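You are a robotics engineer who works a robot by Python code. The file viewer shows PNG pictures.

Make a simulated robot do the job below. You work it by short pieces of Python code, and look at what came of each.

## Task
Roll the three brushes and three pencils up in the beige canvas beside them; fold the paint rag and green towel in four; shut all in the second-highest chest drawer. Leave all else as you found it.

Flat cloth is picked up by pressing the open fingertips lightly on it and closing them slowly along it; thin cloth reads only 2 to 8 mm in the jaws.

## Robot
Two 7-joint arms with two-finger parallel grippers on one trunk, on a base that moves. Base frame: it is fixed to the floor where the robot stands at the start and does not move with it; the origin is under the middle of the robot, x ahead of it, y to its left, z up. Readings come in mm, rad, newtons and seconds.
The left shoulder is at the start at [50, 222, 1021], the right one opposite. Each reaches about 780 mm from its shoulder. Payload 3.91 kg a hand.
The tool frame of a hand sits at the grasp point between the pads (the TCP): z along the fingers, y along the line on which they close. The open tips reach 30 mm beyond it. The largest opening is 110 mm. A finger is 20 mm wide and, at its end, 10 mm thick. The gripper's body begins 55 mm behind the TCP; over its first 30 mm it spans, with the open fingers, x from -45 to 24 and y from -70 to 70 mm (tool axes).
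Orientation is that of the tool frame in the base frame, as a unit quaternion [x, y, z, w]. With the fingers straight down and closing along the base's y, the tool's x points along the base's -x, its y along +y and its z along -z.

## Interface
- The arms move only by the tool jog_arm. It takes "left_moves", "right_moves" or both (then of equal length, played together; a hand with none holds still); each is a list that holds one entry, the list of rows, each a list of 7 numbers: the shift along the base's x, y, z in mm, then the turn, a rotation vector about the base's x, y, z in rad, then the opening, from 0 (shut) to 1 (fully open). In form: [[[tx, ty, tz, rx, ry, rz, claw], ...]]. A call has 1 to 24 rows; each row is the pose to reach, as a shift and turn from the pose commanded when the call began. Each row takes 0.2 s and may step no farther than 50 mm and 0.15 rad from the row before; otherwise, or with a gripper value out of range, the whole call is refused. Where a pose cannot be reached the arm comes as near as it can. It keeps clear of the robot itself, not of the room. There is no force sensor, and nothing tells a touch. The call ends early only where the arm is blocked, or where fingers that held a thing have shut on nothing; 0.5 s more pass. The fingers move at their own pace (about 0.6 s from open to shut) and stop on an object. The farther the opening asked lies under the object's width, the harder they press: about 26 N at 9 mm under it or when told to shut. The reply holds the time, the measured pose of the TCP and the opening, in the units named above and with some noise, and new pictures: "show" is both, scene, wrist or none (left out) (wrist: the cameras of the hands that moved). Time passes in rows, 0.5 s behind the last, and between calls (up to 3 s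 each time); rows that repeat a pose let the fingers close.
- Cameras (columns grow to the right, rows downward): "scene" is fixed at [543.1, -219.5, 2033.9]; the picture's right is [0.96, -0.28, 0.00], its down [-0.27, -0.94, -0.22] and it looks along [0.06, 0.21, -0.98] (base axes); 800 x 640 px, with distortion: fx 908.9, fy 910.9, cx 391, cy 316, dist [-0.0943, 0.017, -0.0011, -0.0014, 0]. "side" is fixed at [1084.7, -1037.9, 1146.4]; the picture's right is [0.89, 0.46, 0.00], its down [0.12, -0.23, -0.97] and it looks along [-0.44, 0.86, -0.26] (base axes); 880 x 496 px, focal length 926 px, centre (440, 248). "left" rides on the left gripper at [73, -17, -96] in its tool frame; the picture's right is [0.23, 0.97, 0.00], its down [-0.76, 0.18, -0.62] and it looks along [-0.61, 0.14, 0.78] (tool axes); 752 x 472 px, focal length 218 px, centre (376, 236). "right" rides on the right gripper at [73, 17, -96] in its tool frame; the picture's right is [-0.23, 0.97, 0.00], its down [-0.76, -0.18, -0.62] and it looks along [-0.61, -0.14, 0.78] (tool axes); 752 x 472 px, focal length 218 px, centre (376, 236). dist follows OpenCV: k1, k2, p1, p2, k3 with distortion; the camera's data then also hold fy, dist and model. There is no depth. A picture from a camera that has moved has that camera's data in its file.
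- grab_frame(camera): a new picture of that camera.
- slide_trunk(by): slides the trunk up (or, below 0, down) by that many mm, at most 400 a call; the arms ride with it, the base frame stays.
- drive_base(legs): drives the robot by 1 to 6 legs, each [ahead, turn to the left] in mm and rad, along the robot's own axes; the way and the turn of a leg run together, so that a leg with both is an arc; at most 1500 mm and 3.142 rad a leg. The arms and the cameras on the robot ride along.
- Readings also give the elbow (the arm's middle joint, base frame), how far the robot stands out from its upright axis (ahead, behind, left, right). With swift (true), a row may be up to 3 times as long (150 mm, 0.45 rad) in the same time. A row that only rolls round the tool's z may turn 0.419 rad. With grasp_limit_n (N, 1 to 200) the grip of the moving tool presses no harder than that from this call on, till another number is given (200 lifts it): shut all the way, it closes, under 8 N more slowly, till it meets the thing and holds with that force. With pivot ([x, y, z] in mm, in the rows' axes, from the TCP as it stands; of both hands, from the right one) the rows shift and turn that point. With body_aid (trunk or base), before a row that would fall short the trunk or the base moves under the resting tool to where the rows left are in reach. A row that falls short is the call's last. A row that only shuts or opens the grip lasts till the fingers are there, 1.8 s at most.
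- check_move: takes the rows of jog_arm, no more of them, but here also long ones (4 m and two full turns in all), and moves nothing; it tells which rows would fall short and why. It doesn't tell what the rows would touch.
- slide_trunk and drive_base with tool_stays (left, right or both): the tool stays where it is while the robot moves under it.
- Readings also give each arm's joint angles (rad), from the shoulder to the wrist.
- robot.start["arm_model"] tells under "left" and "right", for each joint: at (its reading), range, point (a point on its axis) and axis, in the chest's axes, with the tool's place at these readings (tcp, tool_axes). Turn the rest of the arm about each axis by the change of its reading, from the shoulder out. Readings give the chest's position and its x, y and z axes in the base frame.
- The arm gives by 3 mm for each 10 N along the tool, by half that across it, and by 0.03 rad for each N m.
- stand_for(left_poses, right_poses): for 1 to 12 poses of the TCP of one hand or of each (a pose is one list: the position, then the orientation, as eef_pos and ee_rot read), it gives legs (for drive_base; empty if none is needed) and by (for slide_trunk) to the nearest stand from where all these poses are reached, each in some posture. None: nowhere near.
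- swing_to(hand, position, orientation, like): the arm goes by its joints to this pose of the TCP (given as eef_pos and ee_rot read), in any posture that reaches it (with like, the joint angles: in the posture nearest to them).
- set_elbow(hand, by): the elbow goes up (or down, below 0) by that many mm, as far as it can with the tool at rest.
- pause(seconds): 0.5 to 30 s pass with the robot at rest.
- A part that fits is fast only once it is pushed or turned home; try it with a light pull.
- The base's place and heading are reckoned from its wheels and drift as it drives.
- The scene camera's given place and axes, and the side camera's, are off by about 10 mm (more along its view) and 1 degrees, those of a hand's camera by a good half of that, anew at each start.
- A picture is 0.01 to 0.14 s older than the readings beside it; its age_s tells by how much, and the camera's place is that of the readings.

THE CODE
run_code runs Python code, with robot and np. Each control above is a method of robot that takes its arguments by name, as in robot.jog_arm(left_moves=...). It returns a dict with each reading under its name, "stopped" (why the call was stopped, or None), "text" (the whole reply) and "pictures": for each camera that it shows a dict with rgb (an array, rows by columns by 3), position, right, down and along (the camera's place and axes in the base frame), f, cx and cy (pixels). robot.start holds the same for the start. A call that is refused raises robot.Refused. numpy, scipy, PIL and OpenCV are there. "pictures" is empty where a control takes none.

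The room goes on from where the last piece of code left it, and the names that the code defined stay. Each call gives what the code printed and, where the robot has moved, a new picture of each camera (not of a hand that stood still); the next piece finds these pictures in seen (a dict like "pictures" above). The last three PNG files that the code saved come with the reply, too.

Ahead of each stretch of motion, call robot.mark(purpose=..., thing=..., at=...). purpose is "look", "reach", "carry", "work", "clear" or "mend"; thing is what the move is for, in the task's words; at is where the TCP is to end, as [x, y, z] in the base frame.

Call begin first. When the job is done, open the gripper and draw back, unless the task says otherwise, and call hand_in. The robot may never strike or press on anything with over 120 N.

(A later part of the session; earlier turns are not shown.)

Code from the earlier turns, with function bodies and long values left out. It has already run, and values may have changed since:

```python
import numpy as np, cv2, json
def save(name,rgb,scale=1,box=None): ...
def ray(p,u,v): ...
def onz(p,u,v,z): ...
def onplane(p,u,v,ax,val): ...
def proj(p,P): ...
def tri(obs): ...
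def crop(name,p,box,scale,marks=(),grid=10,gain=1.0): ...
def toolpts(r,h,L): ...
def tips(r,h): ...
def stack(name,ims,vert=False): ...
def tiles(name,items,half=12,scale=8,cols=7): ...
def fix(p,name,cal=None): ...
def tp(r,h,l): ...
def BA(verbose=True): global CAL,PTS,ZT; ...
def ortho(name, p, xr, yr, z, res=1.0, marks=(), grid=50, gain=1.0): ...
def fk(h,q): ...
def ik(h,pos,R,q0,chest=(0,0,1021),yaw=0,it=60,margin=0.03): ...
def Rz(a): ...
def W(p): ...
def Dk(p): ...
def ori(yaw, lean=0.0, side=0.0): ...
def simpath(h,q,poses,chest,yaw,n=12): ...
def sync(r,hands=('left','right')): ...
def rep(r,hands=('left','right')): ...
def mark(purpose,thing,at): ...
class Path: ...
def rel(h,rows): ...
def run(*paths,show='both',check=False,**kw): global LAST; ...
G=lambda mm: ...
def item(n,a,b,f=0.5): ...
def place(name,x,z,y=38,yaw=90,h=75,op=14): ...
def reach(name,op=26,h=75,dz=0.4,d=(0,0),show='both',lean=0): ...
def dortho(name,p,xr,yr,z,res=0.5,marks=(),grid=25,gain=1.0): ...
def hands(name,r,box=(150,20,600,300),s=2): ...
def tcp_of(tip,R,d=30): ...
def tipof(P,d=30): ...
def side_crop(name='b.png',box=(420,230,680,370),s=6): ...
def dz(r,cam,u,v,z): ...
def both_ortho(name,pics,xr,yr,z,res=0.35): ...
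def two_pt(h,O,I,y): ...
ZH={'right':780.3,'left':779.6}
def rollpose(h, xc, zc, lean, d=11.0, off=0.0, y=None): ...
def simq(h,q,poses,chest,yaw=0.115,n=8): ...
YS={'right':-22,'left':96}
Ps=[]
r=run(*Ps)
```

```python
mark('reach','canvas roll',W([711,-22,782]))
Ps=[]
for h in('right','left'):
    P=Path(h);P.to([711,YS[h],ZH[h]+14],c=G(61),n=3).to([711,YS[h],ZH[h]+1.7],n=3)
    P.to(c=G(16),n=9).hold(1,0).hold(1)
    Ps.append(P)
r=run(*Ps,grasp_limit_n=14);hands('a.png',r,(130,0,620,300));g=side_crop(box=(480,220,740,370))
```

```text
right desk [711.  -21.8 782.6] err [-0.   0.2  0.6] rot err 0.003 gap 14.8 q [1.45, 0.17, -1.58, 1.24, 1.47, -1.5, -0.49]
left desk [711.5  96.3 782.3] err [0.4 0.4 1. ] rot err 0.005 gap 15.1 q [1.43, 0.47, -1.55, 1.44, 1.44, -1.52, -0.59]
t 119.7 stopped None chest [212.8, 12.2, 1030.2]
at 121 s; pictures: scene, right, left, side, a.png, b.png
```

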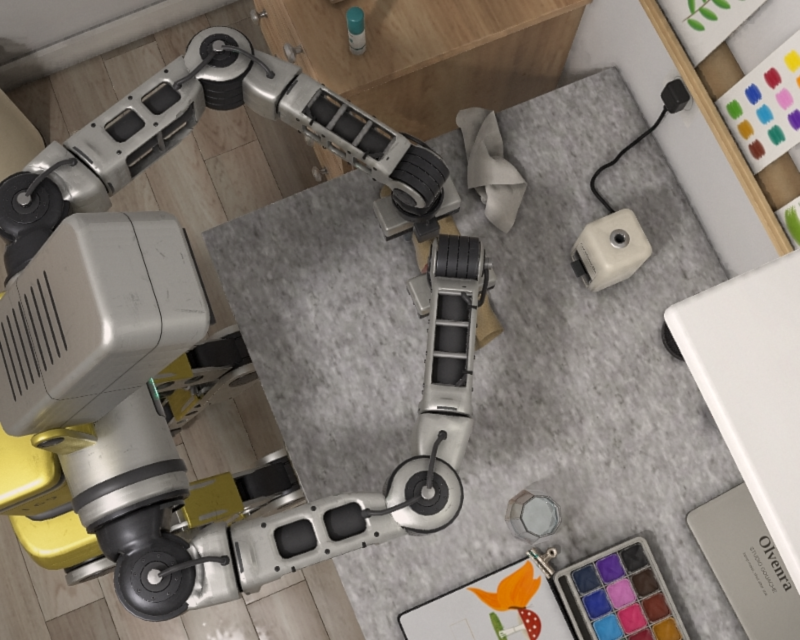

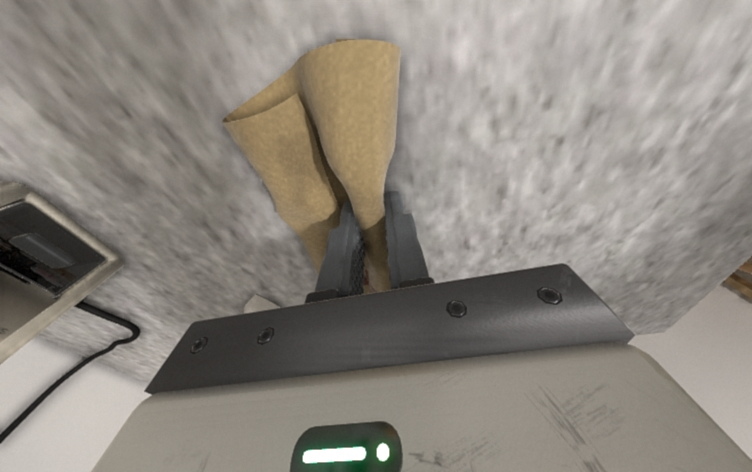

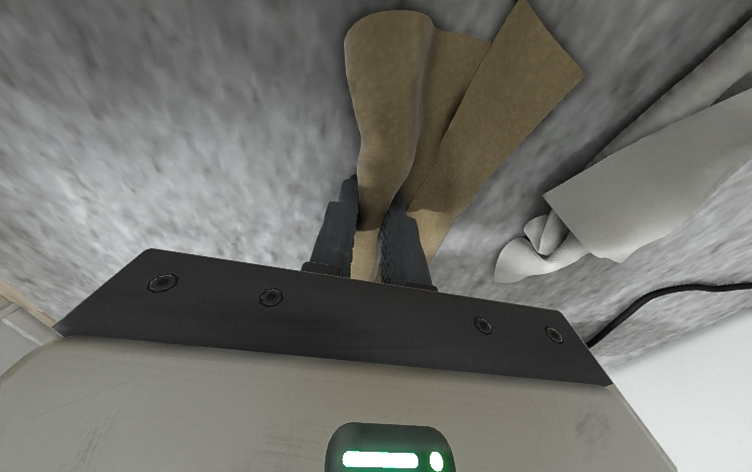

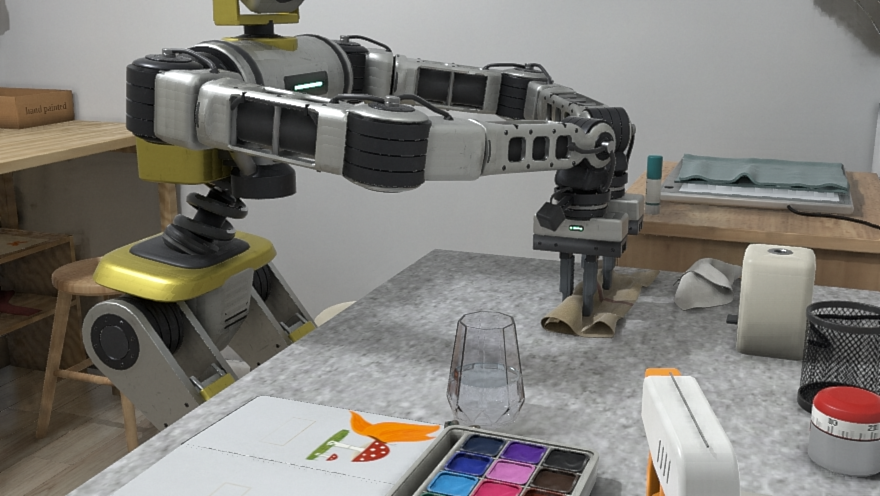

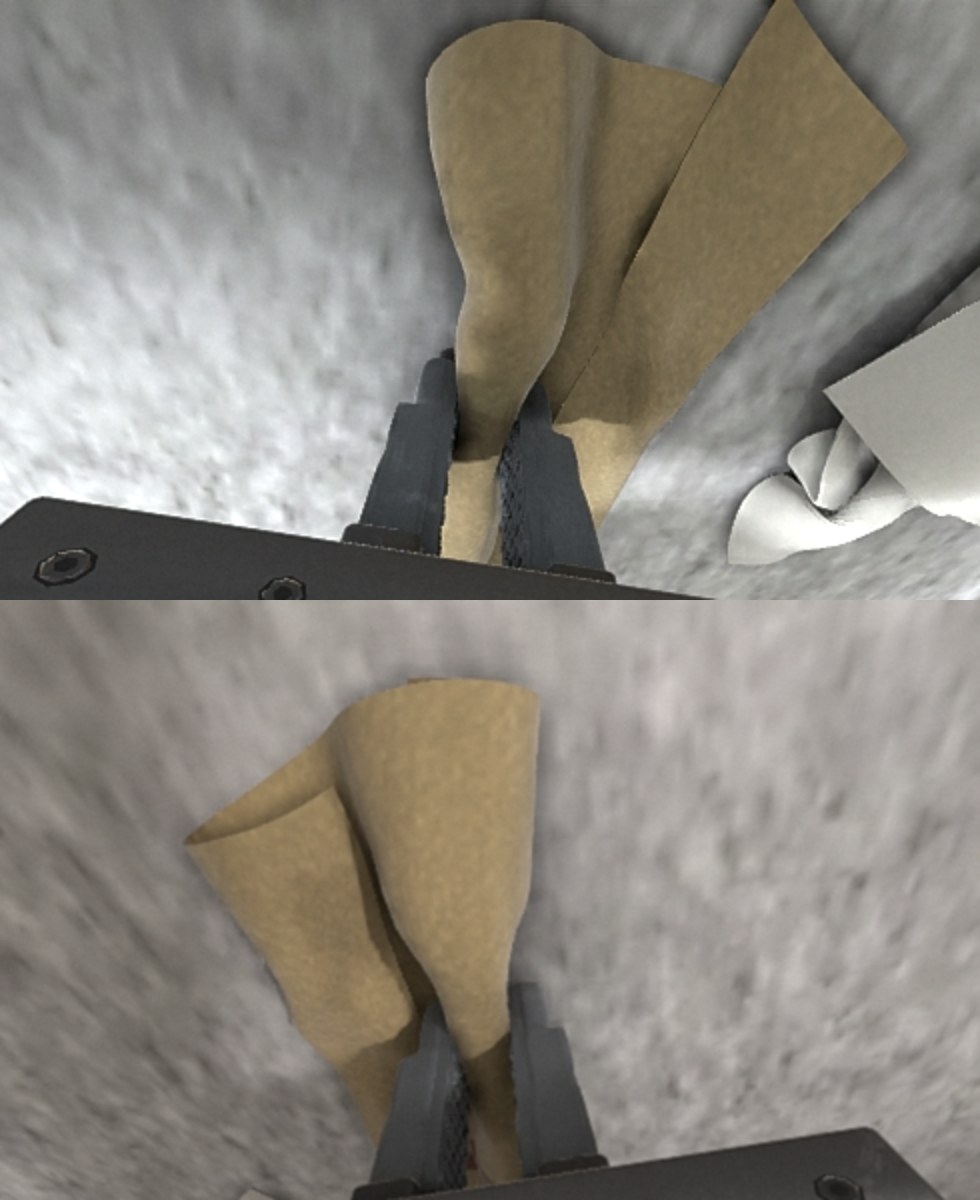

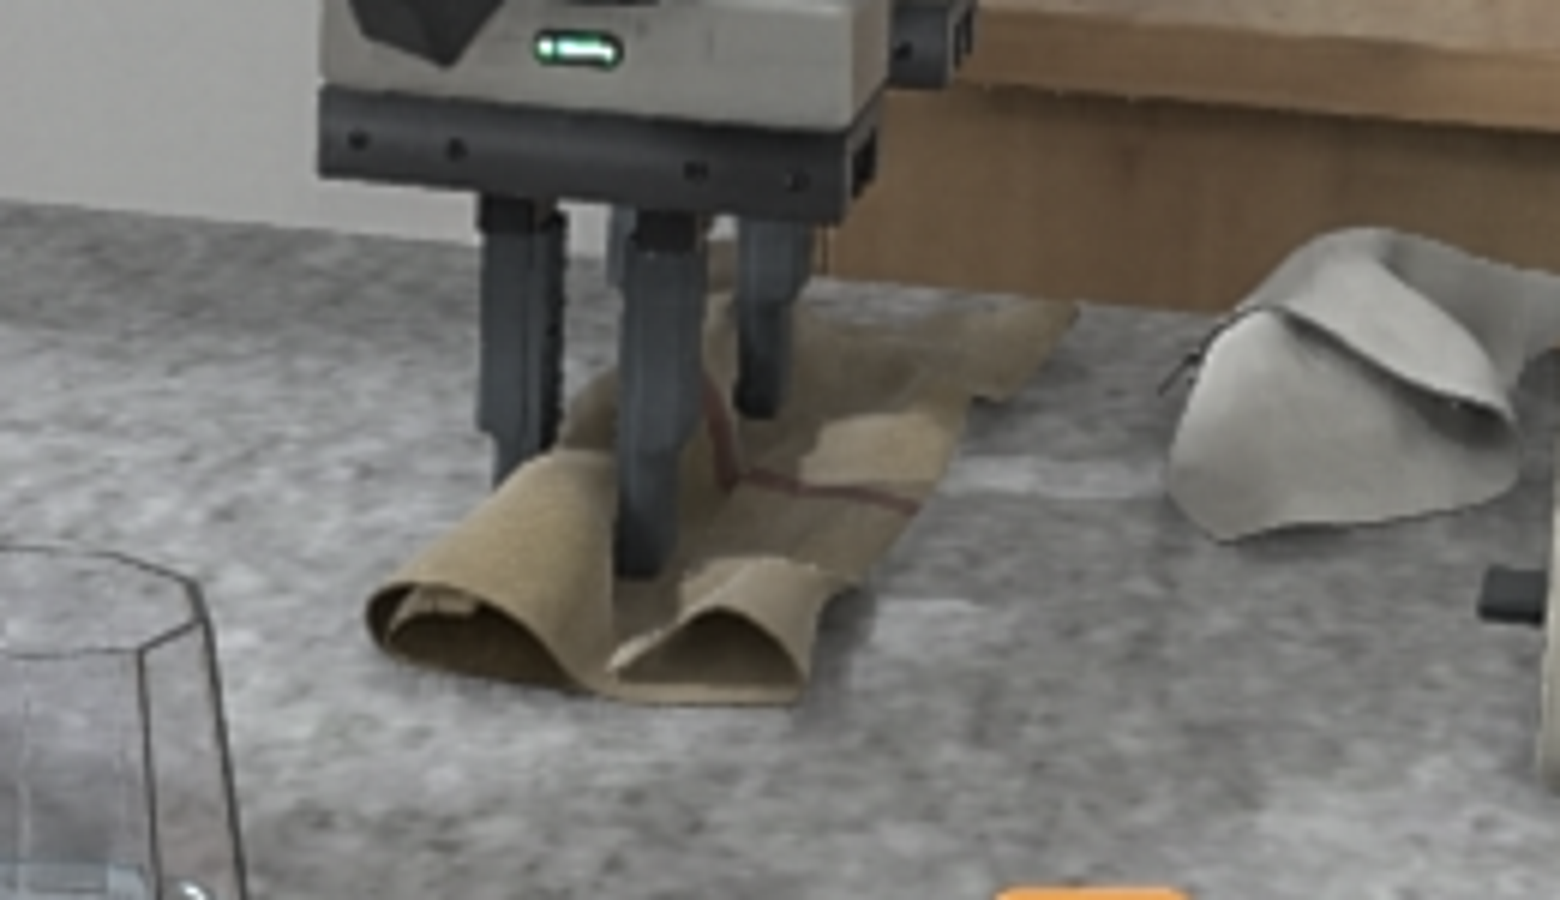

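```python
mark('work','canvas roll',W([650,-22,885]))
Ps=[]
for h in('right','left'):
    P=Path(h);P.by([0,0,12],n=3).to([660,YS[h],ZH[h]+100],via=[P.p+[0,0,60]],n=7);Ps.append(P)
r=run(*Ps);hands('a.png',r,(130,0,620,300));g=side_crop(box=(430,170,700,350))
```

```text
right desk [659.8 -21.8 881.1] err [-0.2  0.1  0.8] rot err 0.003 gap 14.8 q [1.6, 0.25, -1.48, 1.52, 1.6, -1.67, -0.3]
left desk [659.7  96.3 879.7] err [-0.3  0.3  0.1] rot err 0.005 gap 14.8 q [1.59, 0.56, -1.47, 1.71, 1.61, -1.68, -0.42]
t 123.5 stopped None chest [212.9, 12.3, 1029.4]
at 124 s; pictures: scene, right, left, side, a.png, b.png
```

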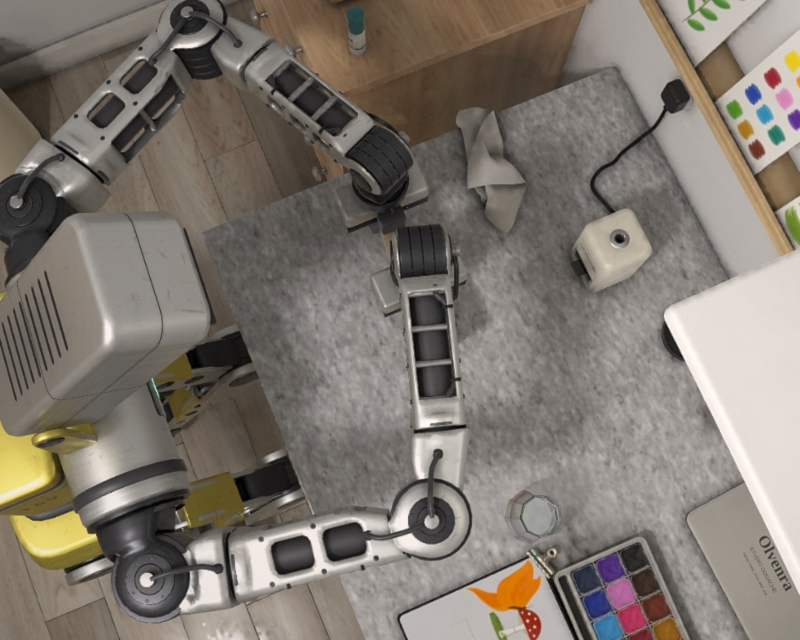

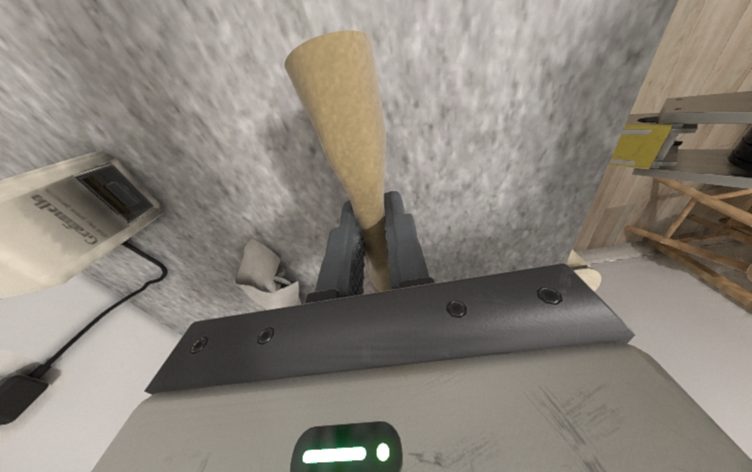

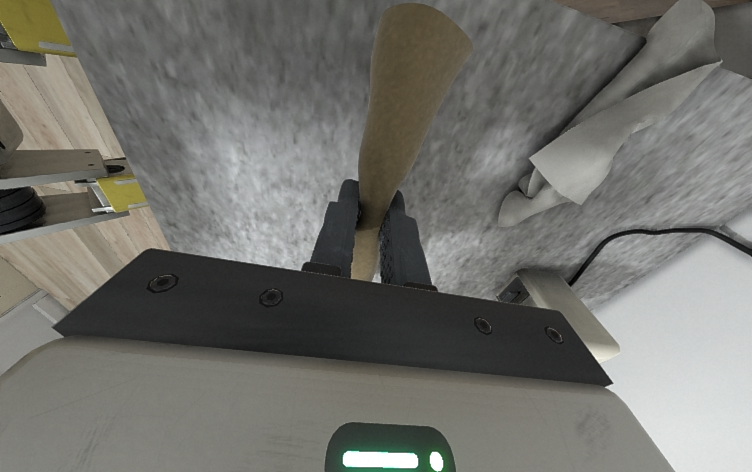

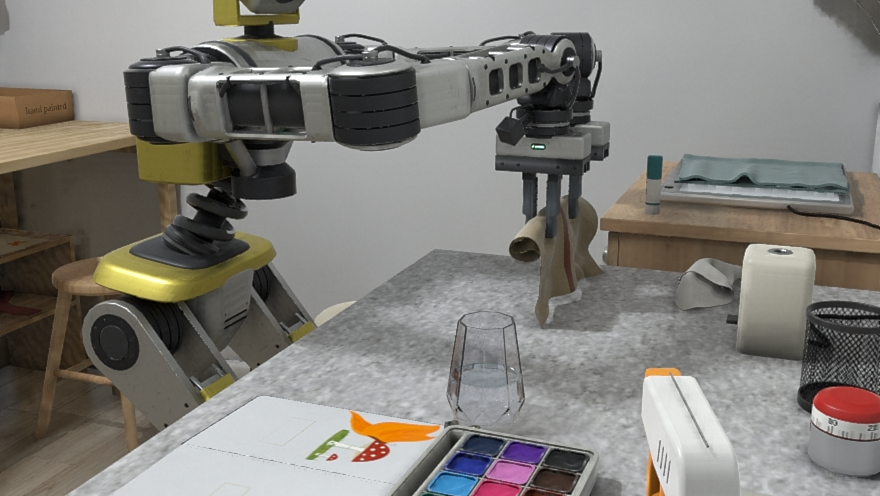

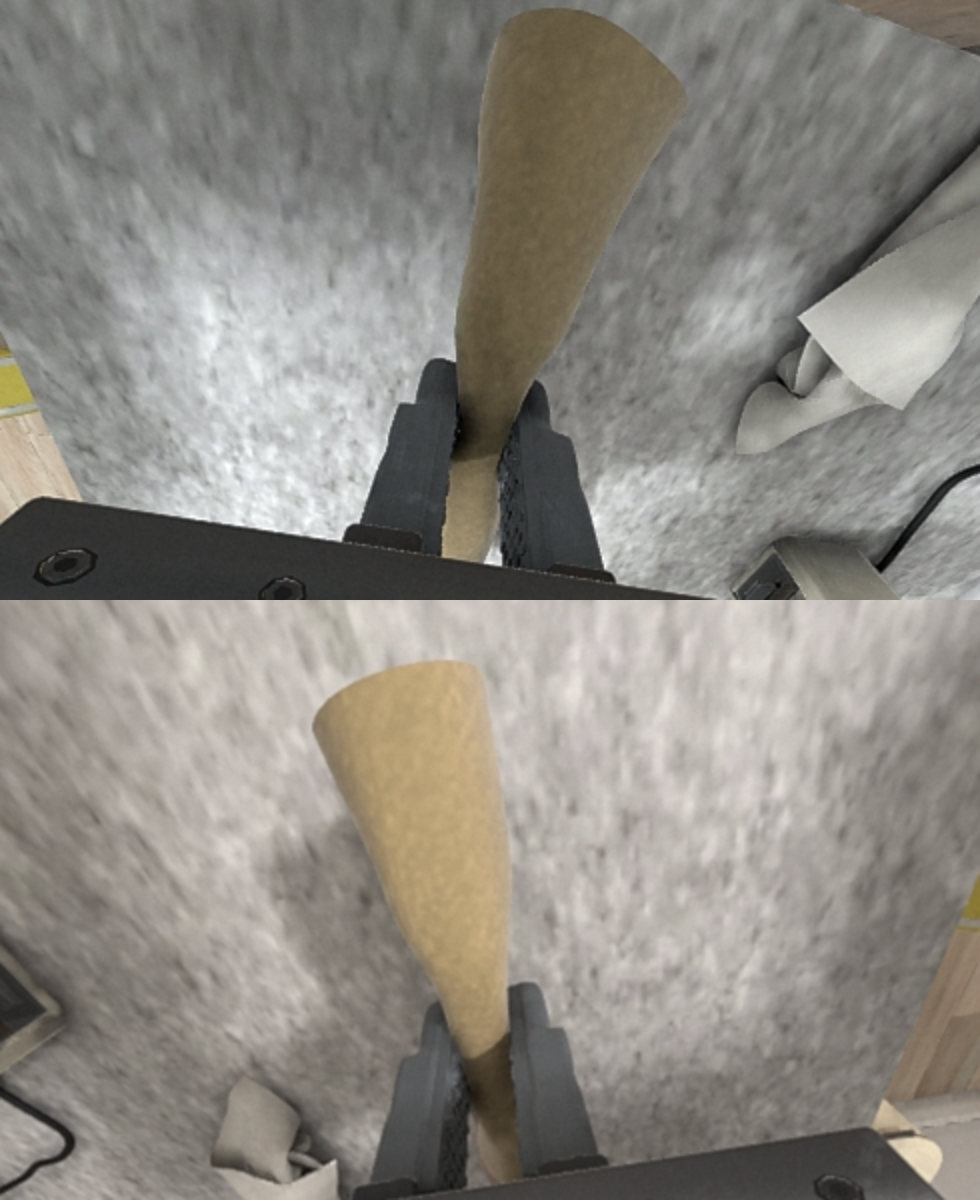

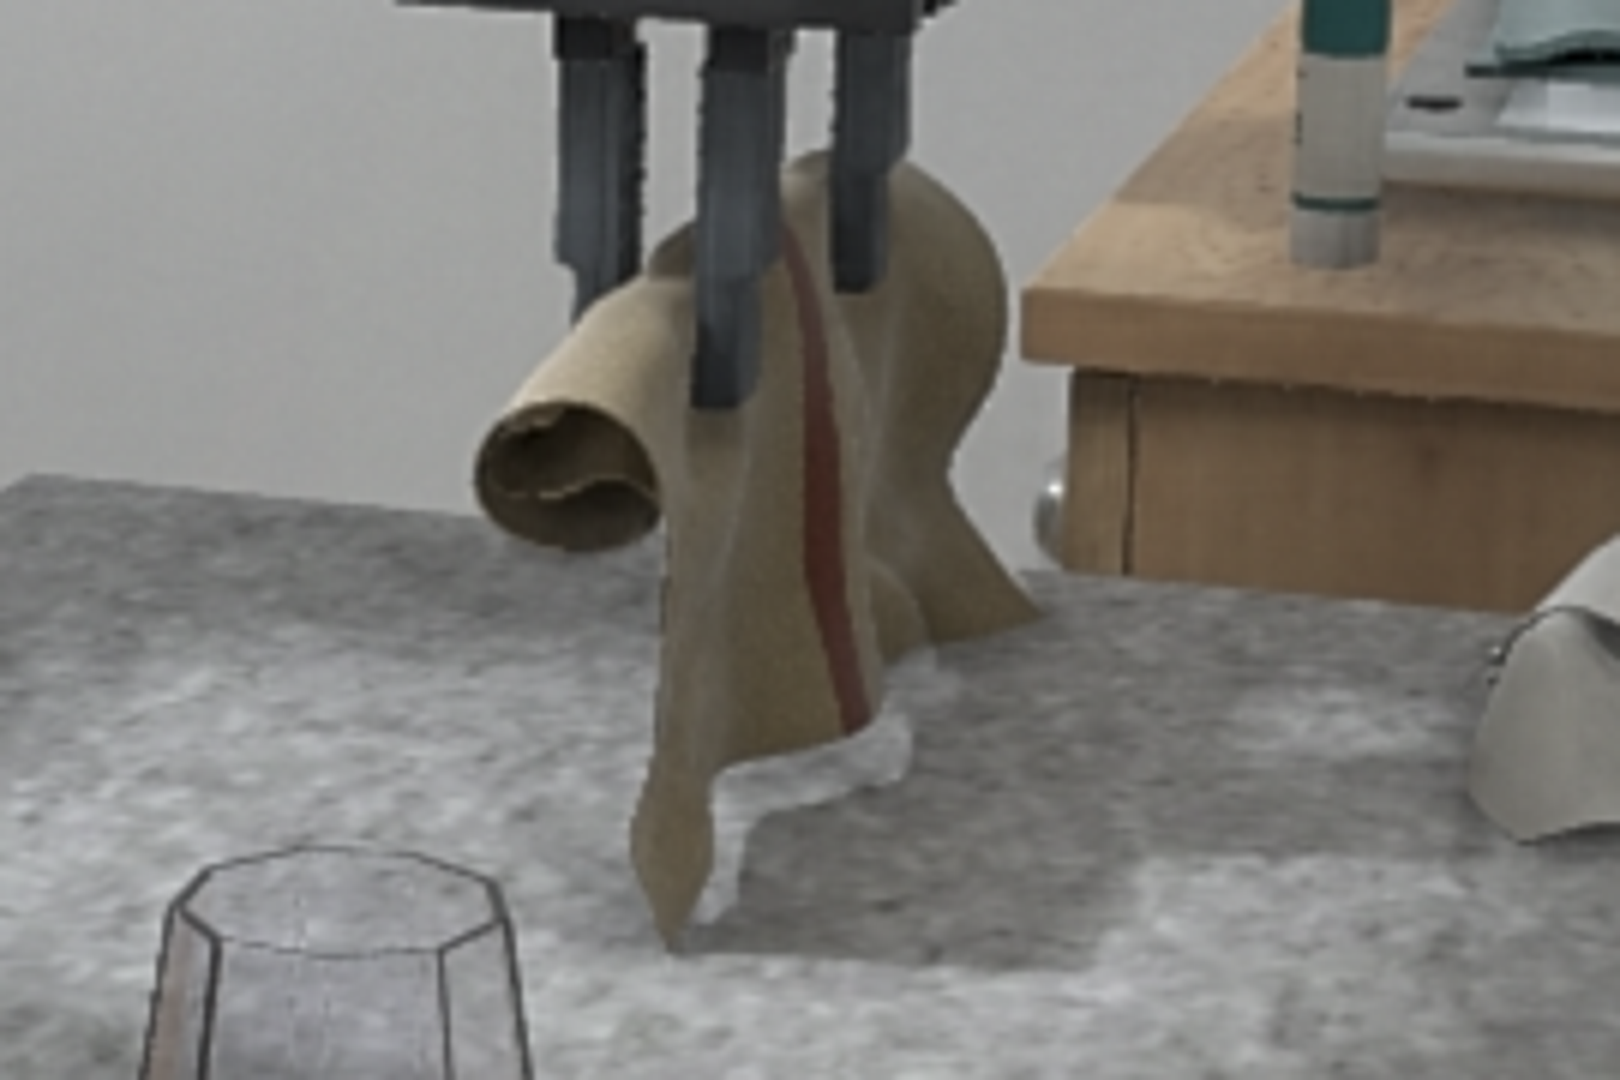

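```python
def swing(P,x0,x1,z0,z1,l0,l1,d0,d1,c=None,w=8.2):
    n=int(np.ceil(abs(l1-l0)/w))
    for k in range(1,n+1):
        f=k/n;P.to(*rollpose(P.h,x0+(x1-x0)*f,z0+(z1-z0)*f,l0+(l1-l0)*f,d0+(d1-d0)*f),c,w=0.149,v=49)
    return P
XC,ZCn=625,90
mark('work','canvas roll',W([610,-22,846]))
Ps=[swing(Path(h),660,XC,113.5,ZCn,0,68,13.5,13.5) for h in('right','left')]
Pc=[swing(swing(Path(h),660,XC,113.5,ZCn,0,68,13.5,13.5),XC,XC,ZCn,ZCn,68,-36,13.5,21) for h in('right','left')]
run(*Pc,check=True)
r=run(*Ps,show=None)
P=Path('right').hold(1,G(46));swing(P,XC,XC,ZCn,ZCn,68,-36,13.5,21)
r=run(P);g=side_crop(box=(430,170,700,350))
gl=robot.grab_frame(camera='left')['pictures']['left'];r['pictures']['left']=gl;hands('a.png',r,(130,0,620,300))
```

```text
check 22 rows: every row is in reach
right desk [609.4 -22.1 846.9] err [-0.3 -0.1  0.4] rot err 0.001 gap 14.8 q [1.61, 0.13, -2.04, 2.23, 0.33, -1.9, 0.6]
left desk [609.5  96.1 845.9] err [-0.3  0.1  0.1] rot err 0.004 gap 14.8 q [1.41, 0.61, -1.97, 2.46, -0.01, -1.82, 0.32]
t 126.3 stopped None chest [212.9, 12.3, 1029.4]
right desk [629.5 -21.7 847.3] err [-0.8  0.2 -0.3] rot err 0.004 gap 45.7 q [1.51, 0.1, -1.56, 1.06, 2.05, -1.9, -0.53]
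t 130.1 stopped None chest [212.9, 12.2, 1026.1]
at 131 s; pictures: scene, right, left, side, b.png, a.png
```

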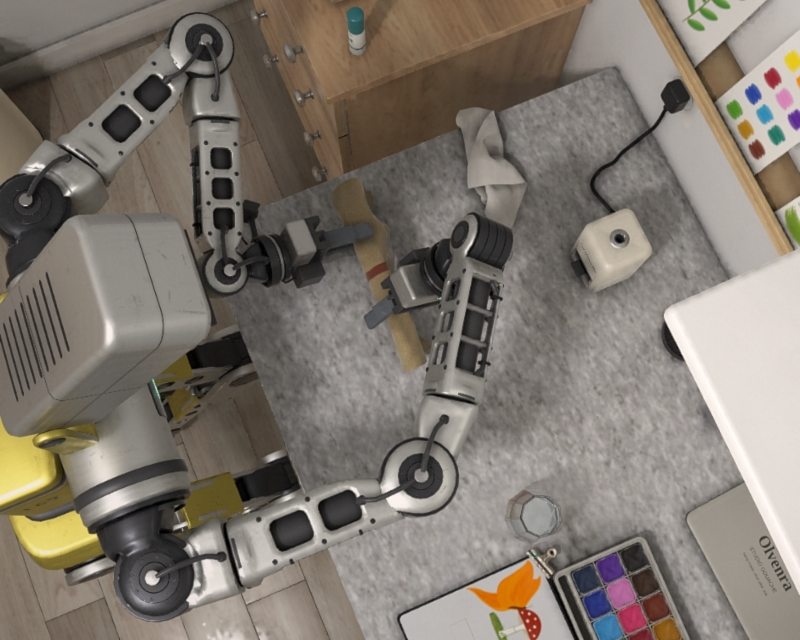

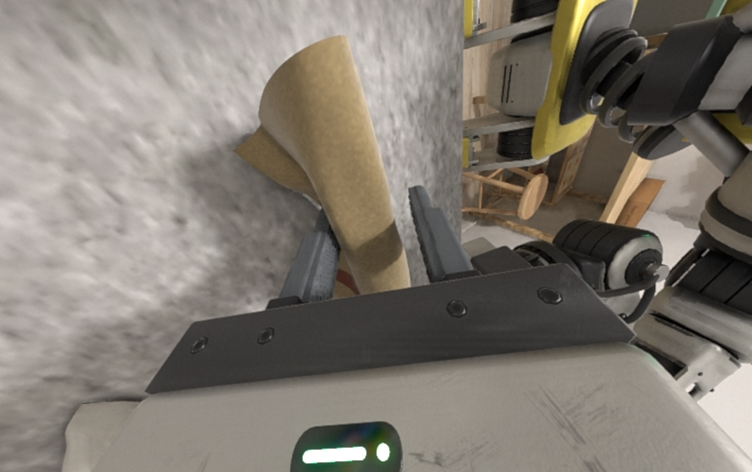

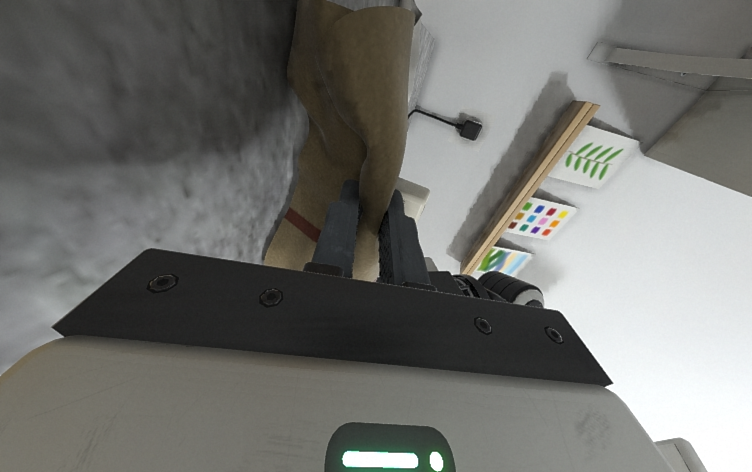

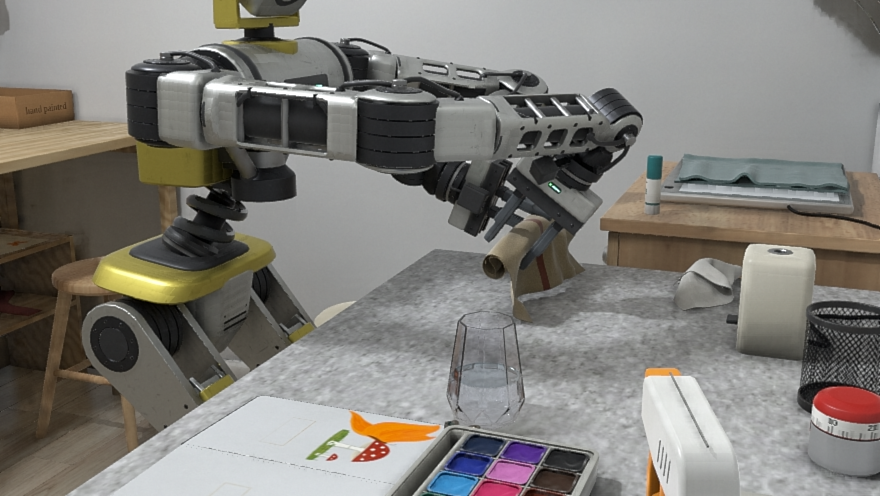

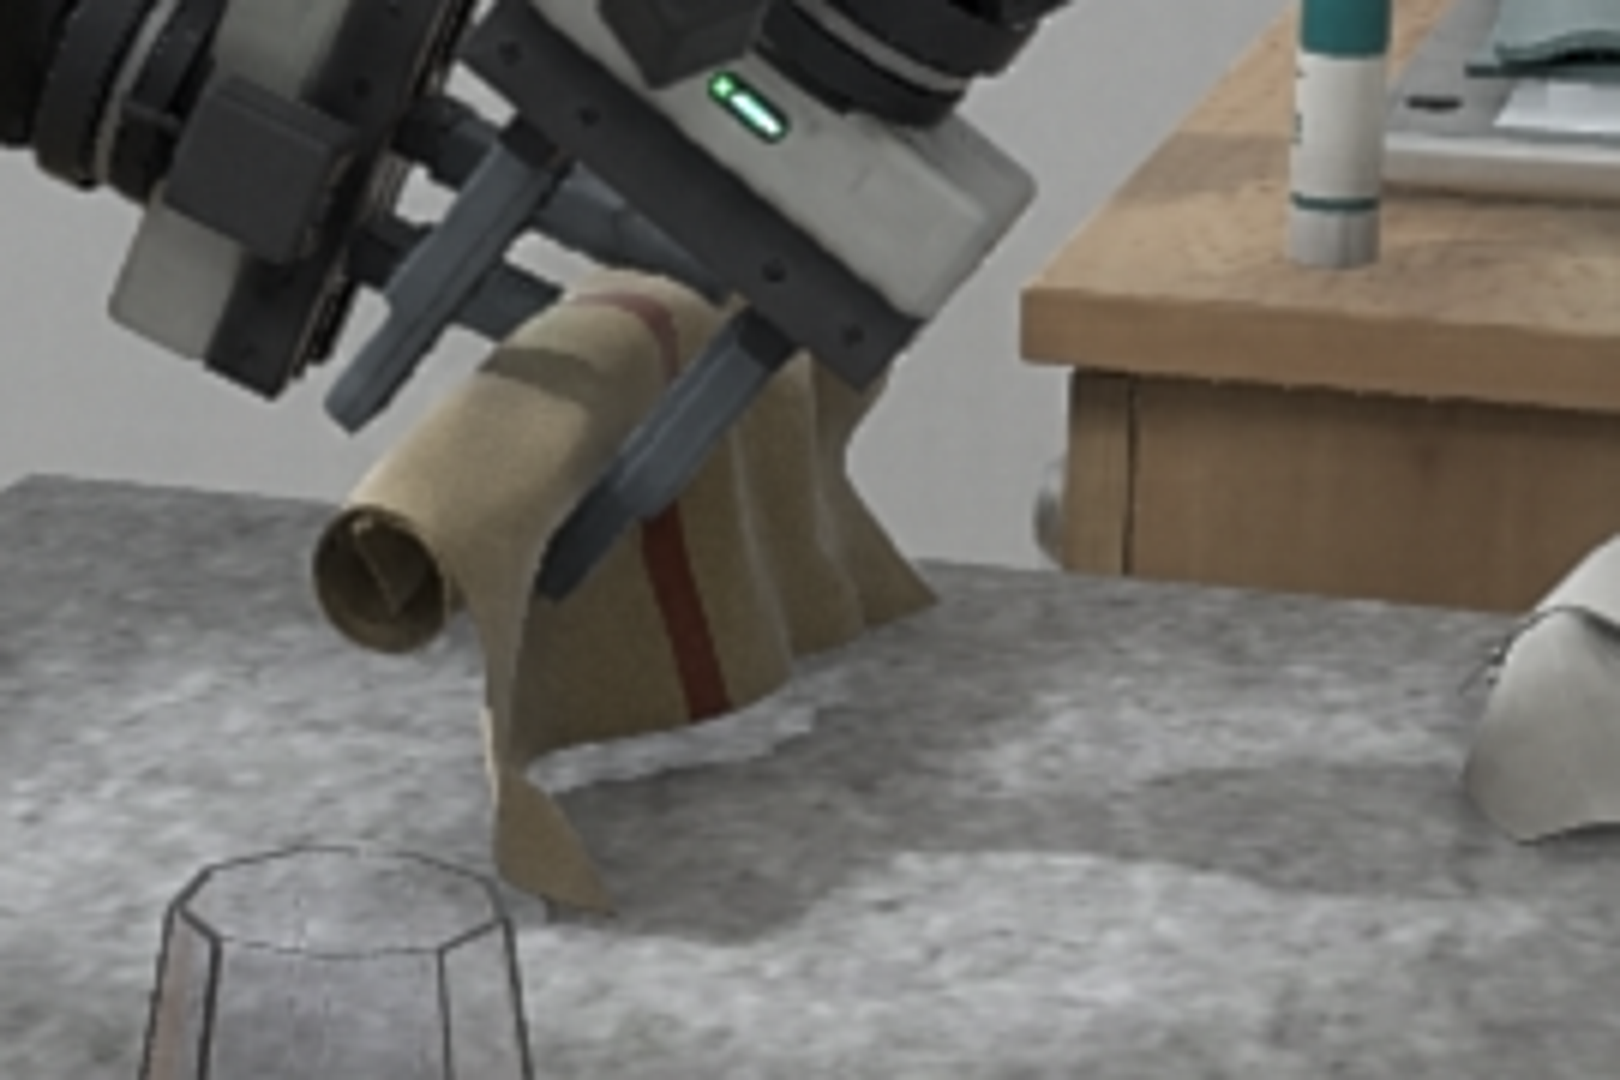

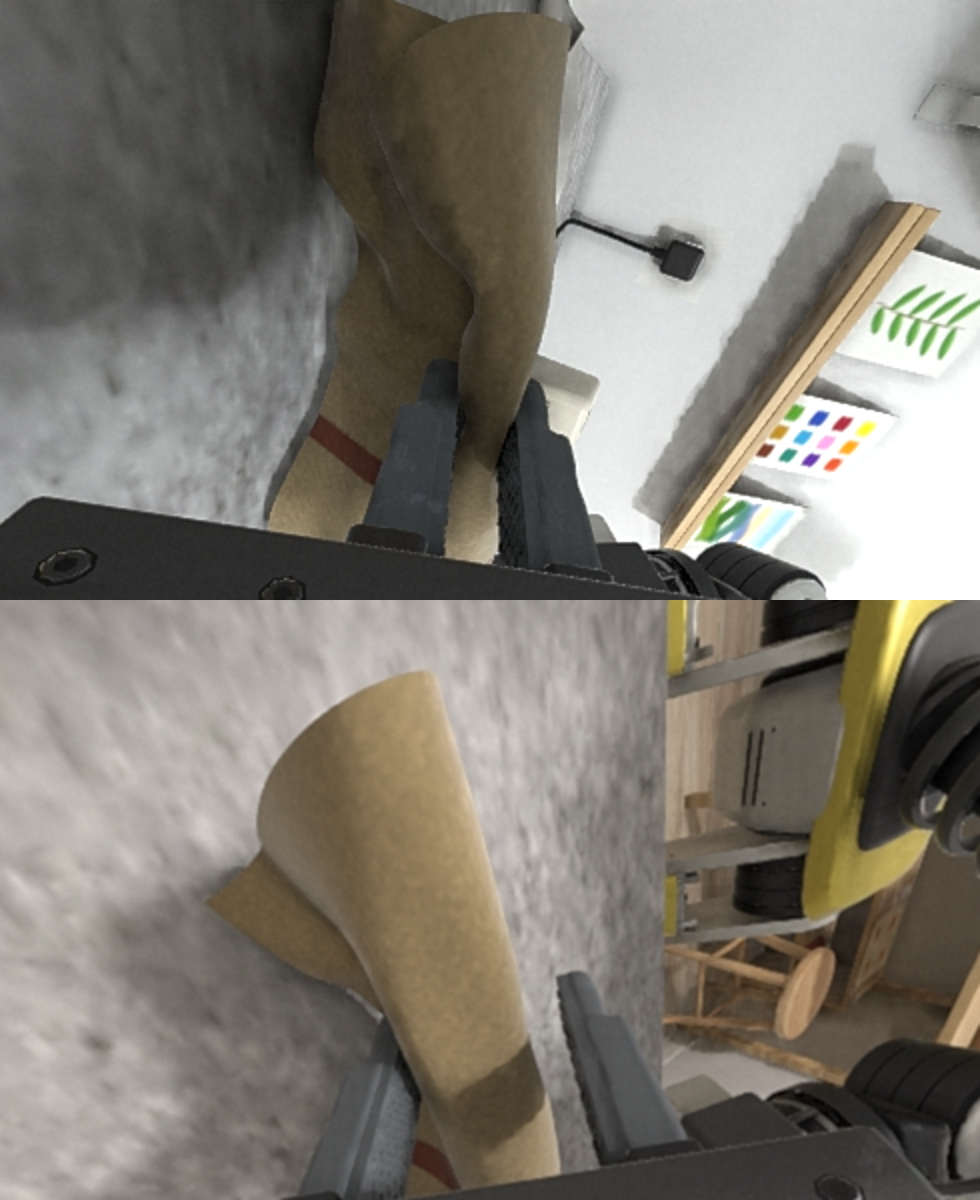

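```python
mark('work','canvas roll',W([617,-22,820]))
r=run(Path('right').hold(1,0).hold(1),show=None)
r=run(Path('left').hold(1,G(46)),show=None)
rep(r,['right'])
Pr=swing(Path('right'),XC,XC,ZCn,66,-36,68,21,21)
Pl=swing(Path('left'),XC,XC,ZCn,66,68,-36,13.5,21)
r=run(Pr,Pl);g=side_crop(box=(430,170,700,350));hands('a.png',r,(130,0,620,300))
```

```text
right desk [629.9 -22.  847.4] err [-0.4 -0.1 -0.2] rot err 0.008 gap 14.4 q [1.51, 0.1, -1.56, 1.06, 2.06, -1.9, -0.53]
t 133.8 stopped None chest [213.0, 12.3, 1026.0]
left desk [610.   96.2 846.2] err [0.2 0.2 0.4] rot err 0.007 gap 45.7 q [1.42, 0.62, -1.96, 2.47, 0.01, -1.81, 0.32]
t 134.9 stopped None chest [213.0, 12.3, 1026.0]
right desk [630.  -21.9 847.3] err [-0.3  0.  -0.3] rot err 0.008 gap 13.0 q [1.51, 0.1, -1.56, 1.05, 2.06, -1.9, -0.53]
t 134.9 stopped None chest [213.0, 12.3, 1026.0]
right desk [616.3 -21.3 819.5] err [-0.5  0.7 -0.2] rot err 0.006 gap 12.2 q [1.62, 0.07, -2.15, 2.16, 0.33, -1.83, 0.7]
left desk [629.8  96.3 822.8] err [-0.5  0.3 -0.1] rot err 0.008 gap 45.7 q [1.47, 0.4, -1.59, 1.28, 2.0, -1.88, -0.63]
t 138.1 stopped None chest [213.0, 12.3, 1030.0]
at 138 s; pictures: scene, right, left, side, b.png, a.png
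```

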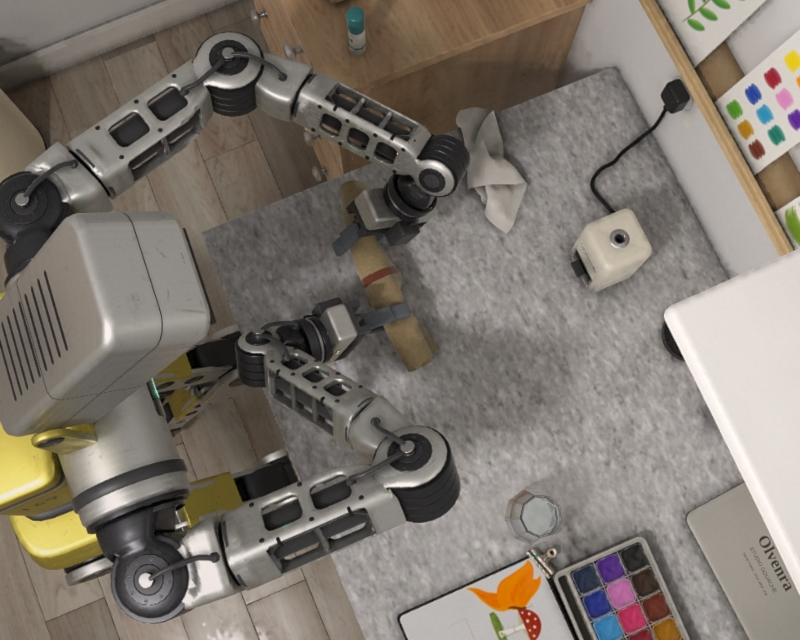

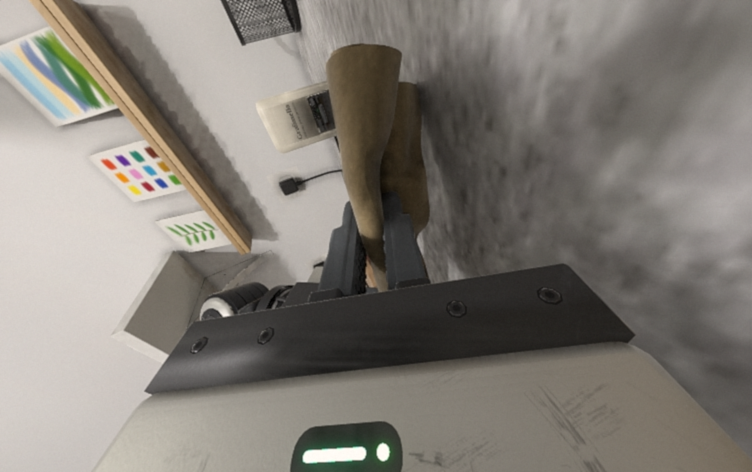

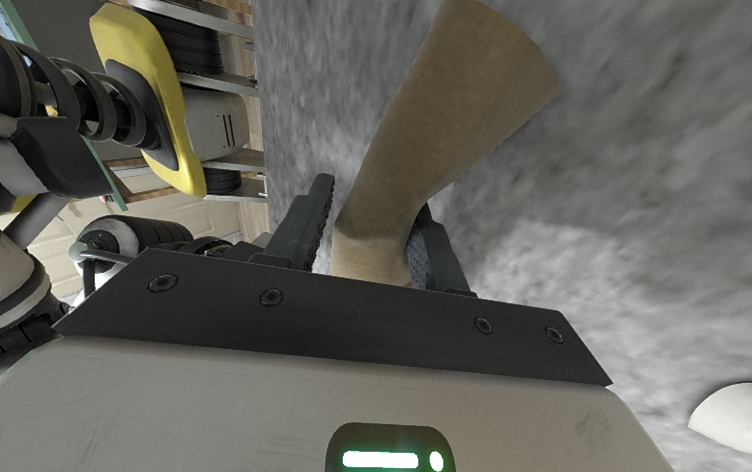

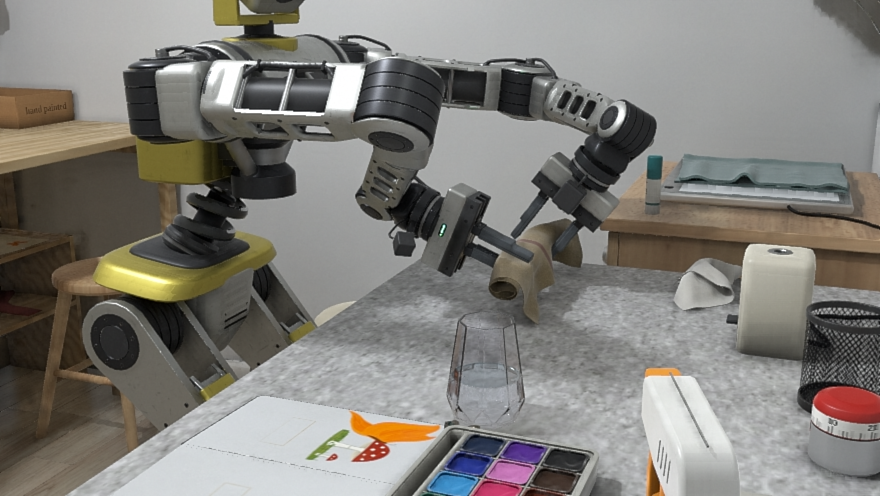

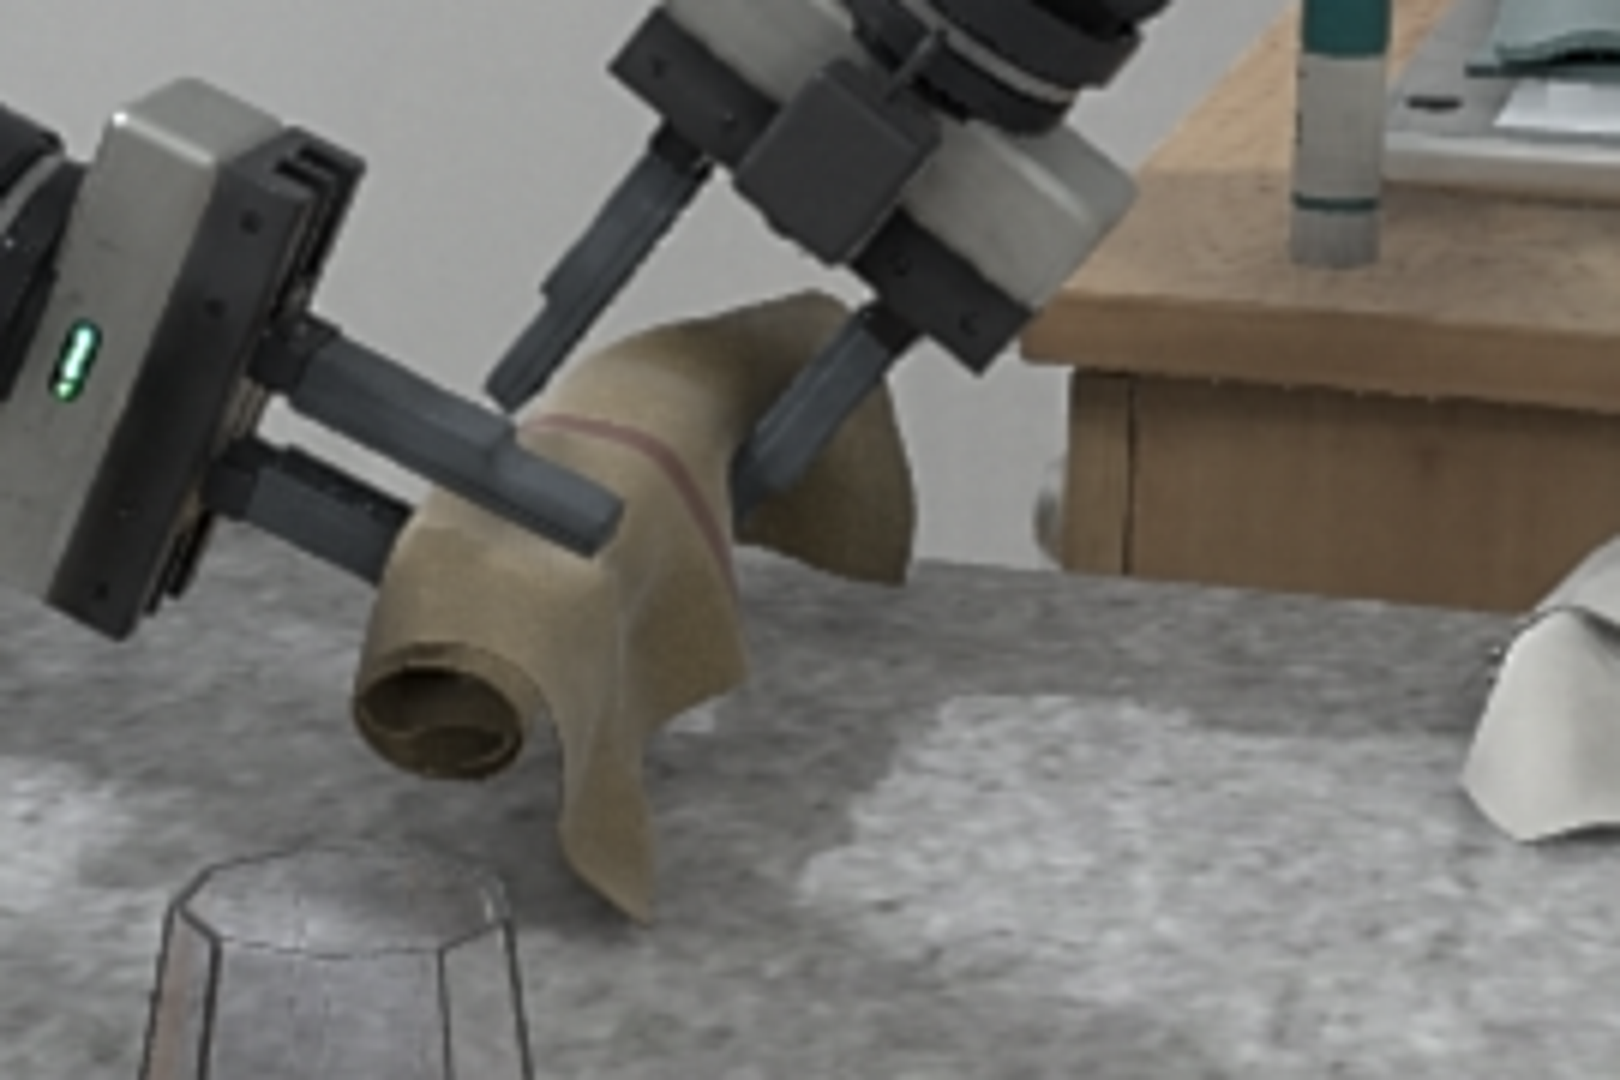

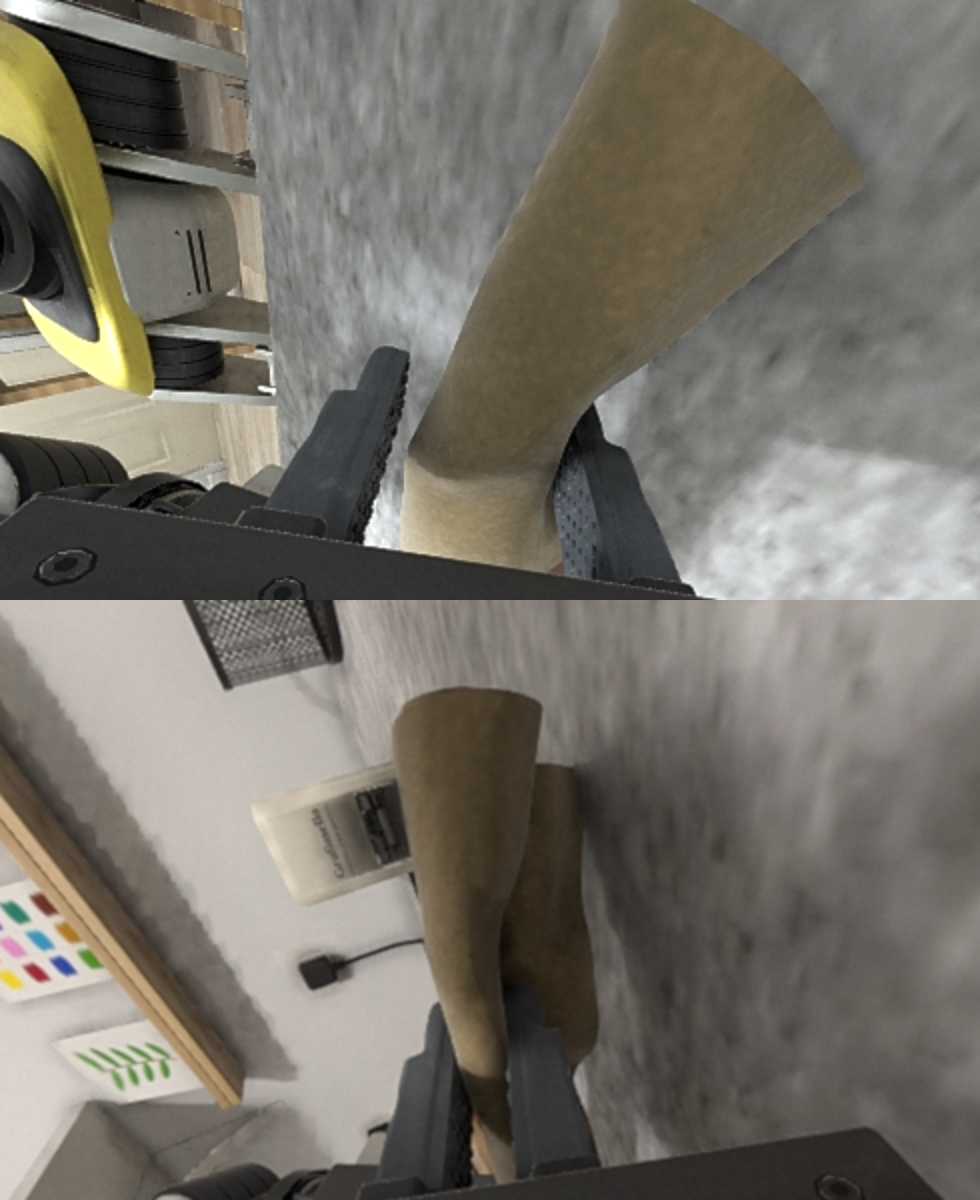

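```python
mark('work','canvas roll',W([625,96,825]))
r=run(Path('left').hold(1,0).hold(1),show=None)
r=run(Path('right').hold(1,G(40)),show=None)
Pr=swing(Path('right'),XC,XC,66,66,68,3,21,21).hold(1,0)
Pl=swing(Path('left'),XC,XC,66,66,-36,3,21,21,w=4.9).hold(1)
r=run(Pr,Pl);g=side_crop(box=(430,170,700,350));hands('a.png',r,(130,0,620,300))
```

```text
left desk [630.   96.4 823. ] err [-0.3  0.4  0.1] rot err 0.003 gap 15.1 q [1.47, 0.4, -1.58, 1.28, 2.0, -1.88, -0.62]
t 140.3 stopped None chest [213.0, 12.3, 1029.9]
right desk [616.5 -21.7 819.7] err [-0.2  0.3  0. ] rot err 0.004 gap 39.6 q [1.62, 0.08, -2.15, 2.16, 0.33, -1.83, 0.7]
t 141.3 stopped None chest [213.0, 12.3, 1029.9]
right desk [624.8 -21.6 825.5] err [0.2 0.4 0.2] rot err 0.007 gap 16.6 q [1.63, 0.29, -1.68, 1.72, 1.56, -1.46, -0.14]
left desk [624.4  95.9 824.2] err [-0.1 -0.2 -0.4] rot err 0.004 gap 14.0 q [1.6, 0.62, -1.65, 1.92, 1.52, -1.49, -0.27]
t 144.9 stopped None chest [213.0, 12.3, 1028.0]
at 145 s; pictures: scene, right, left, side, b.png, a.png
```

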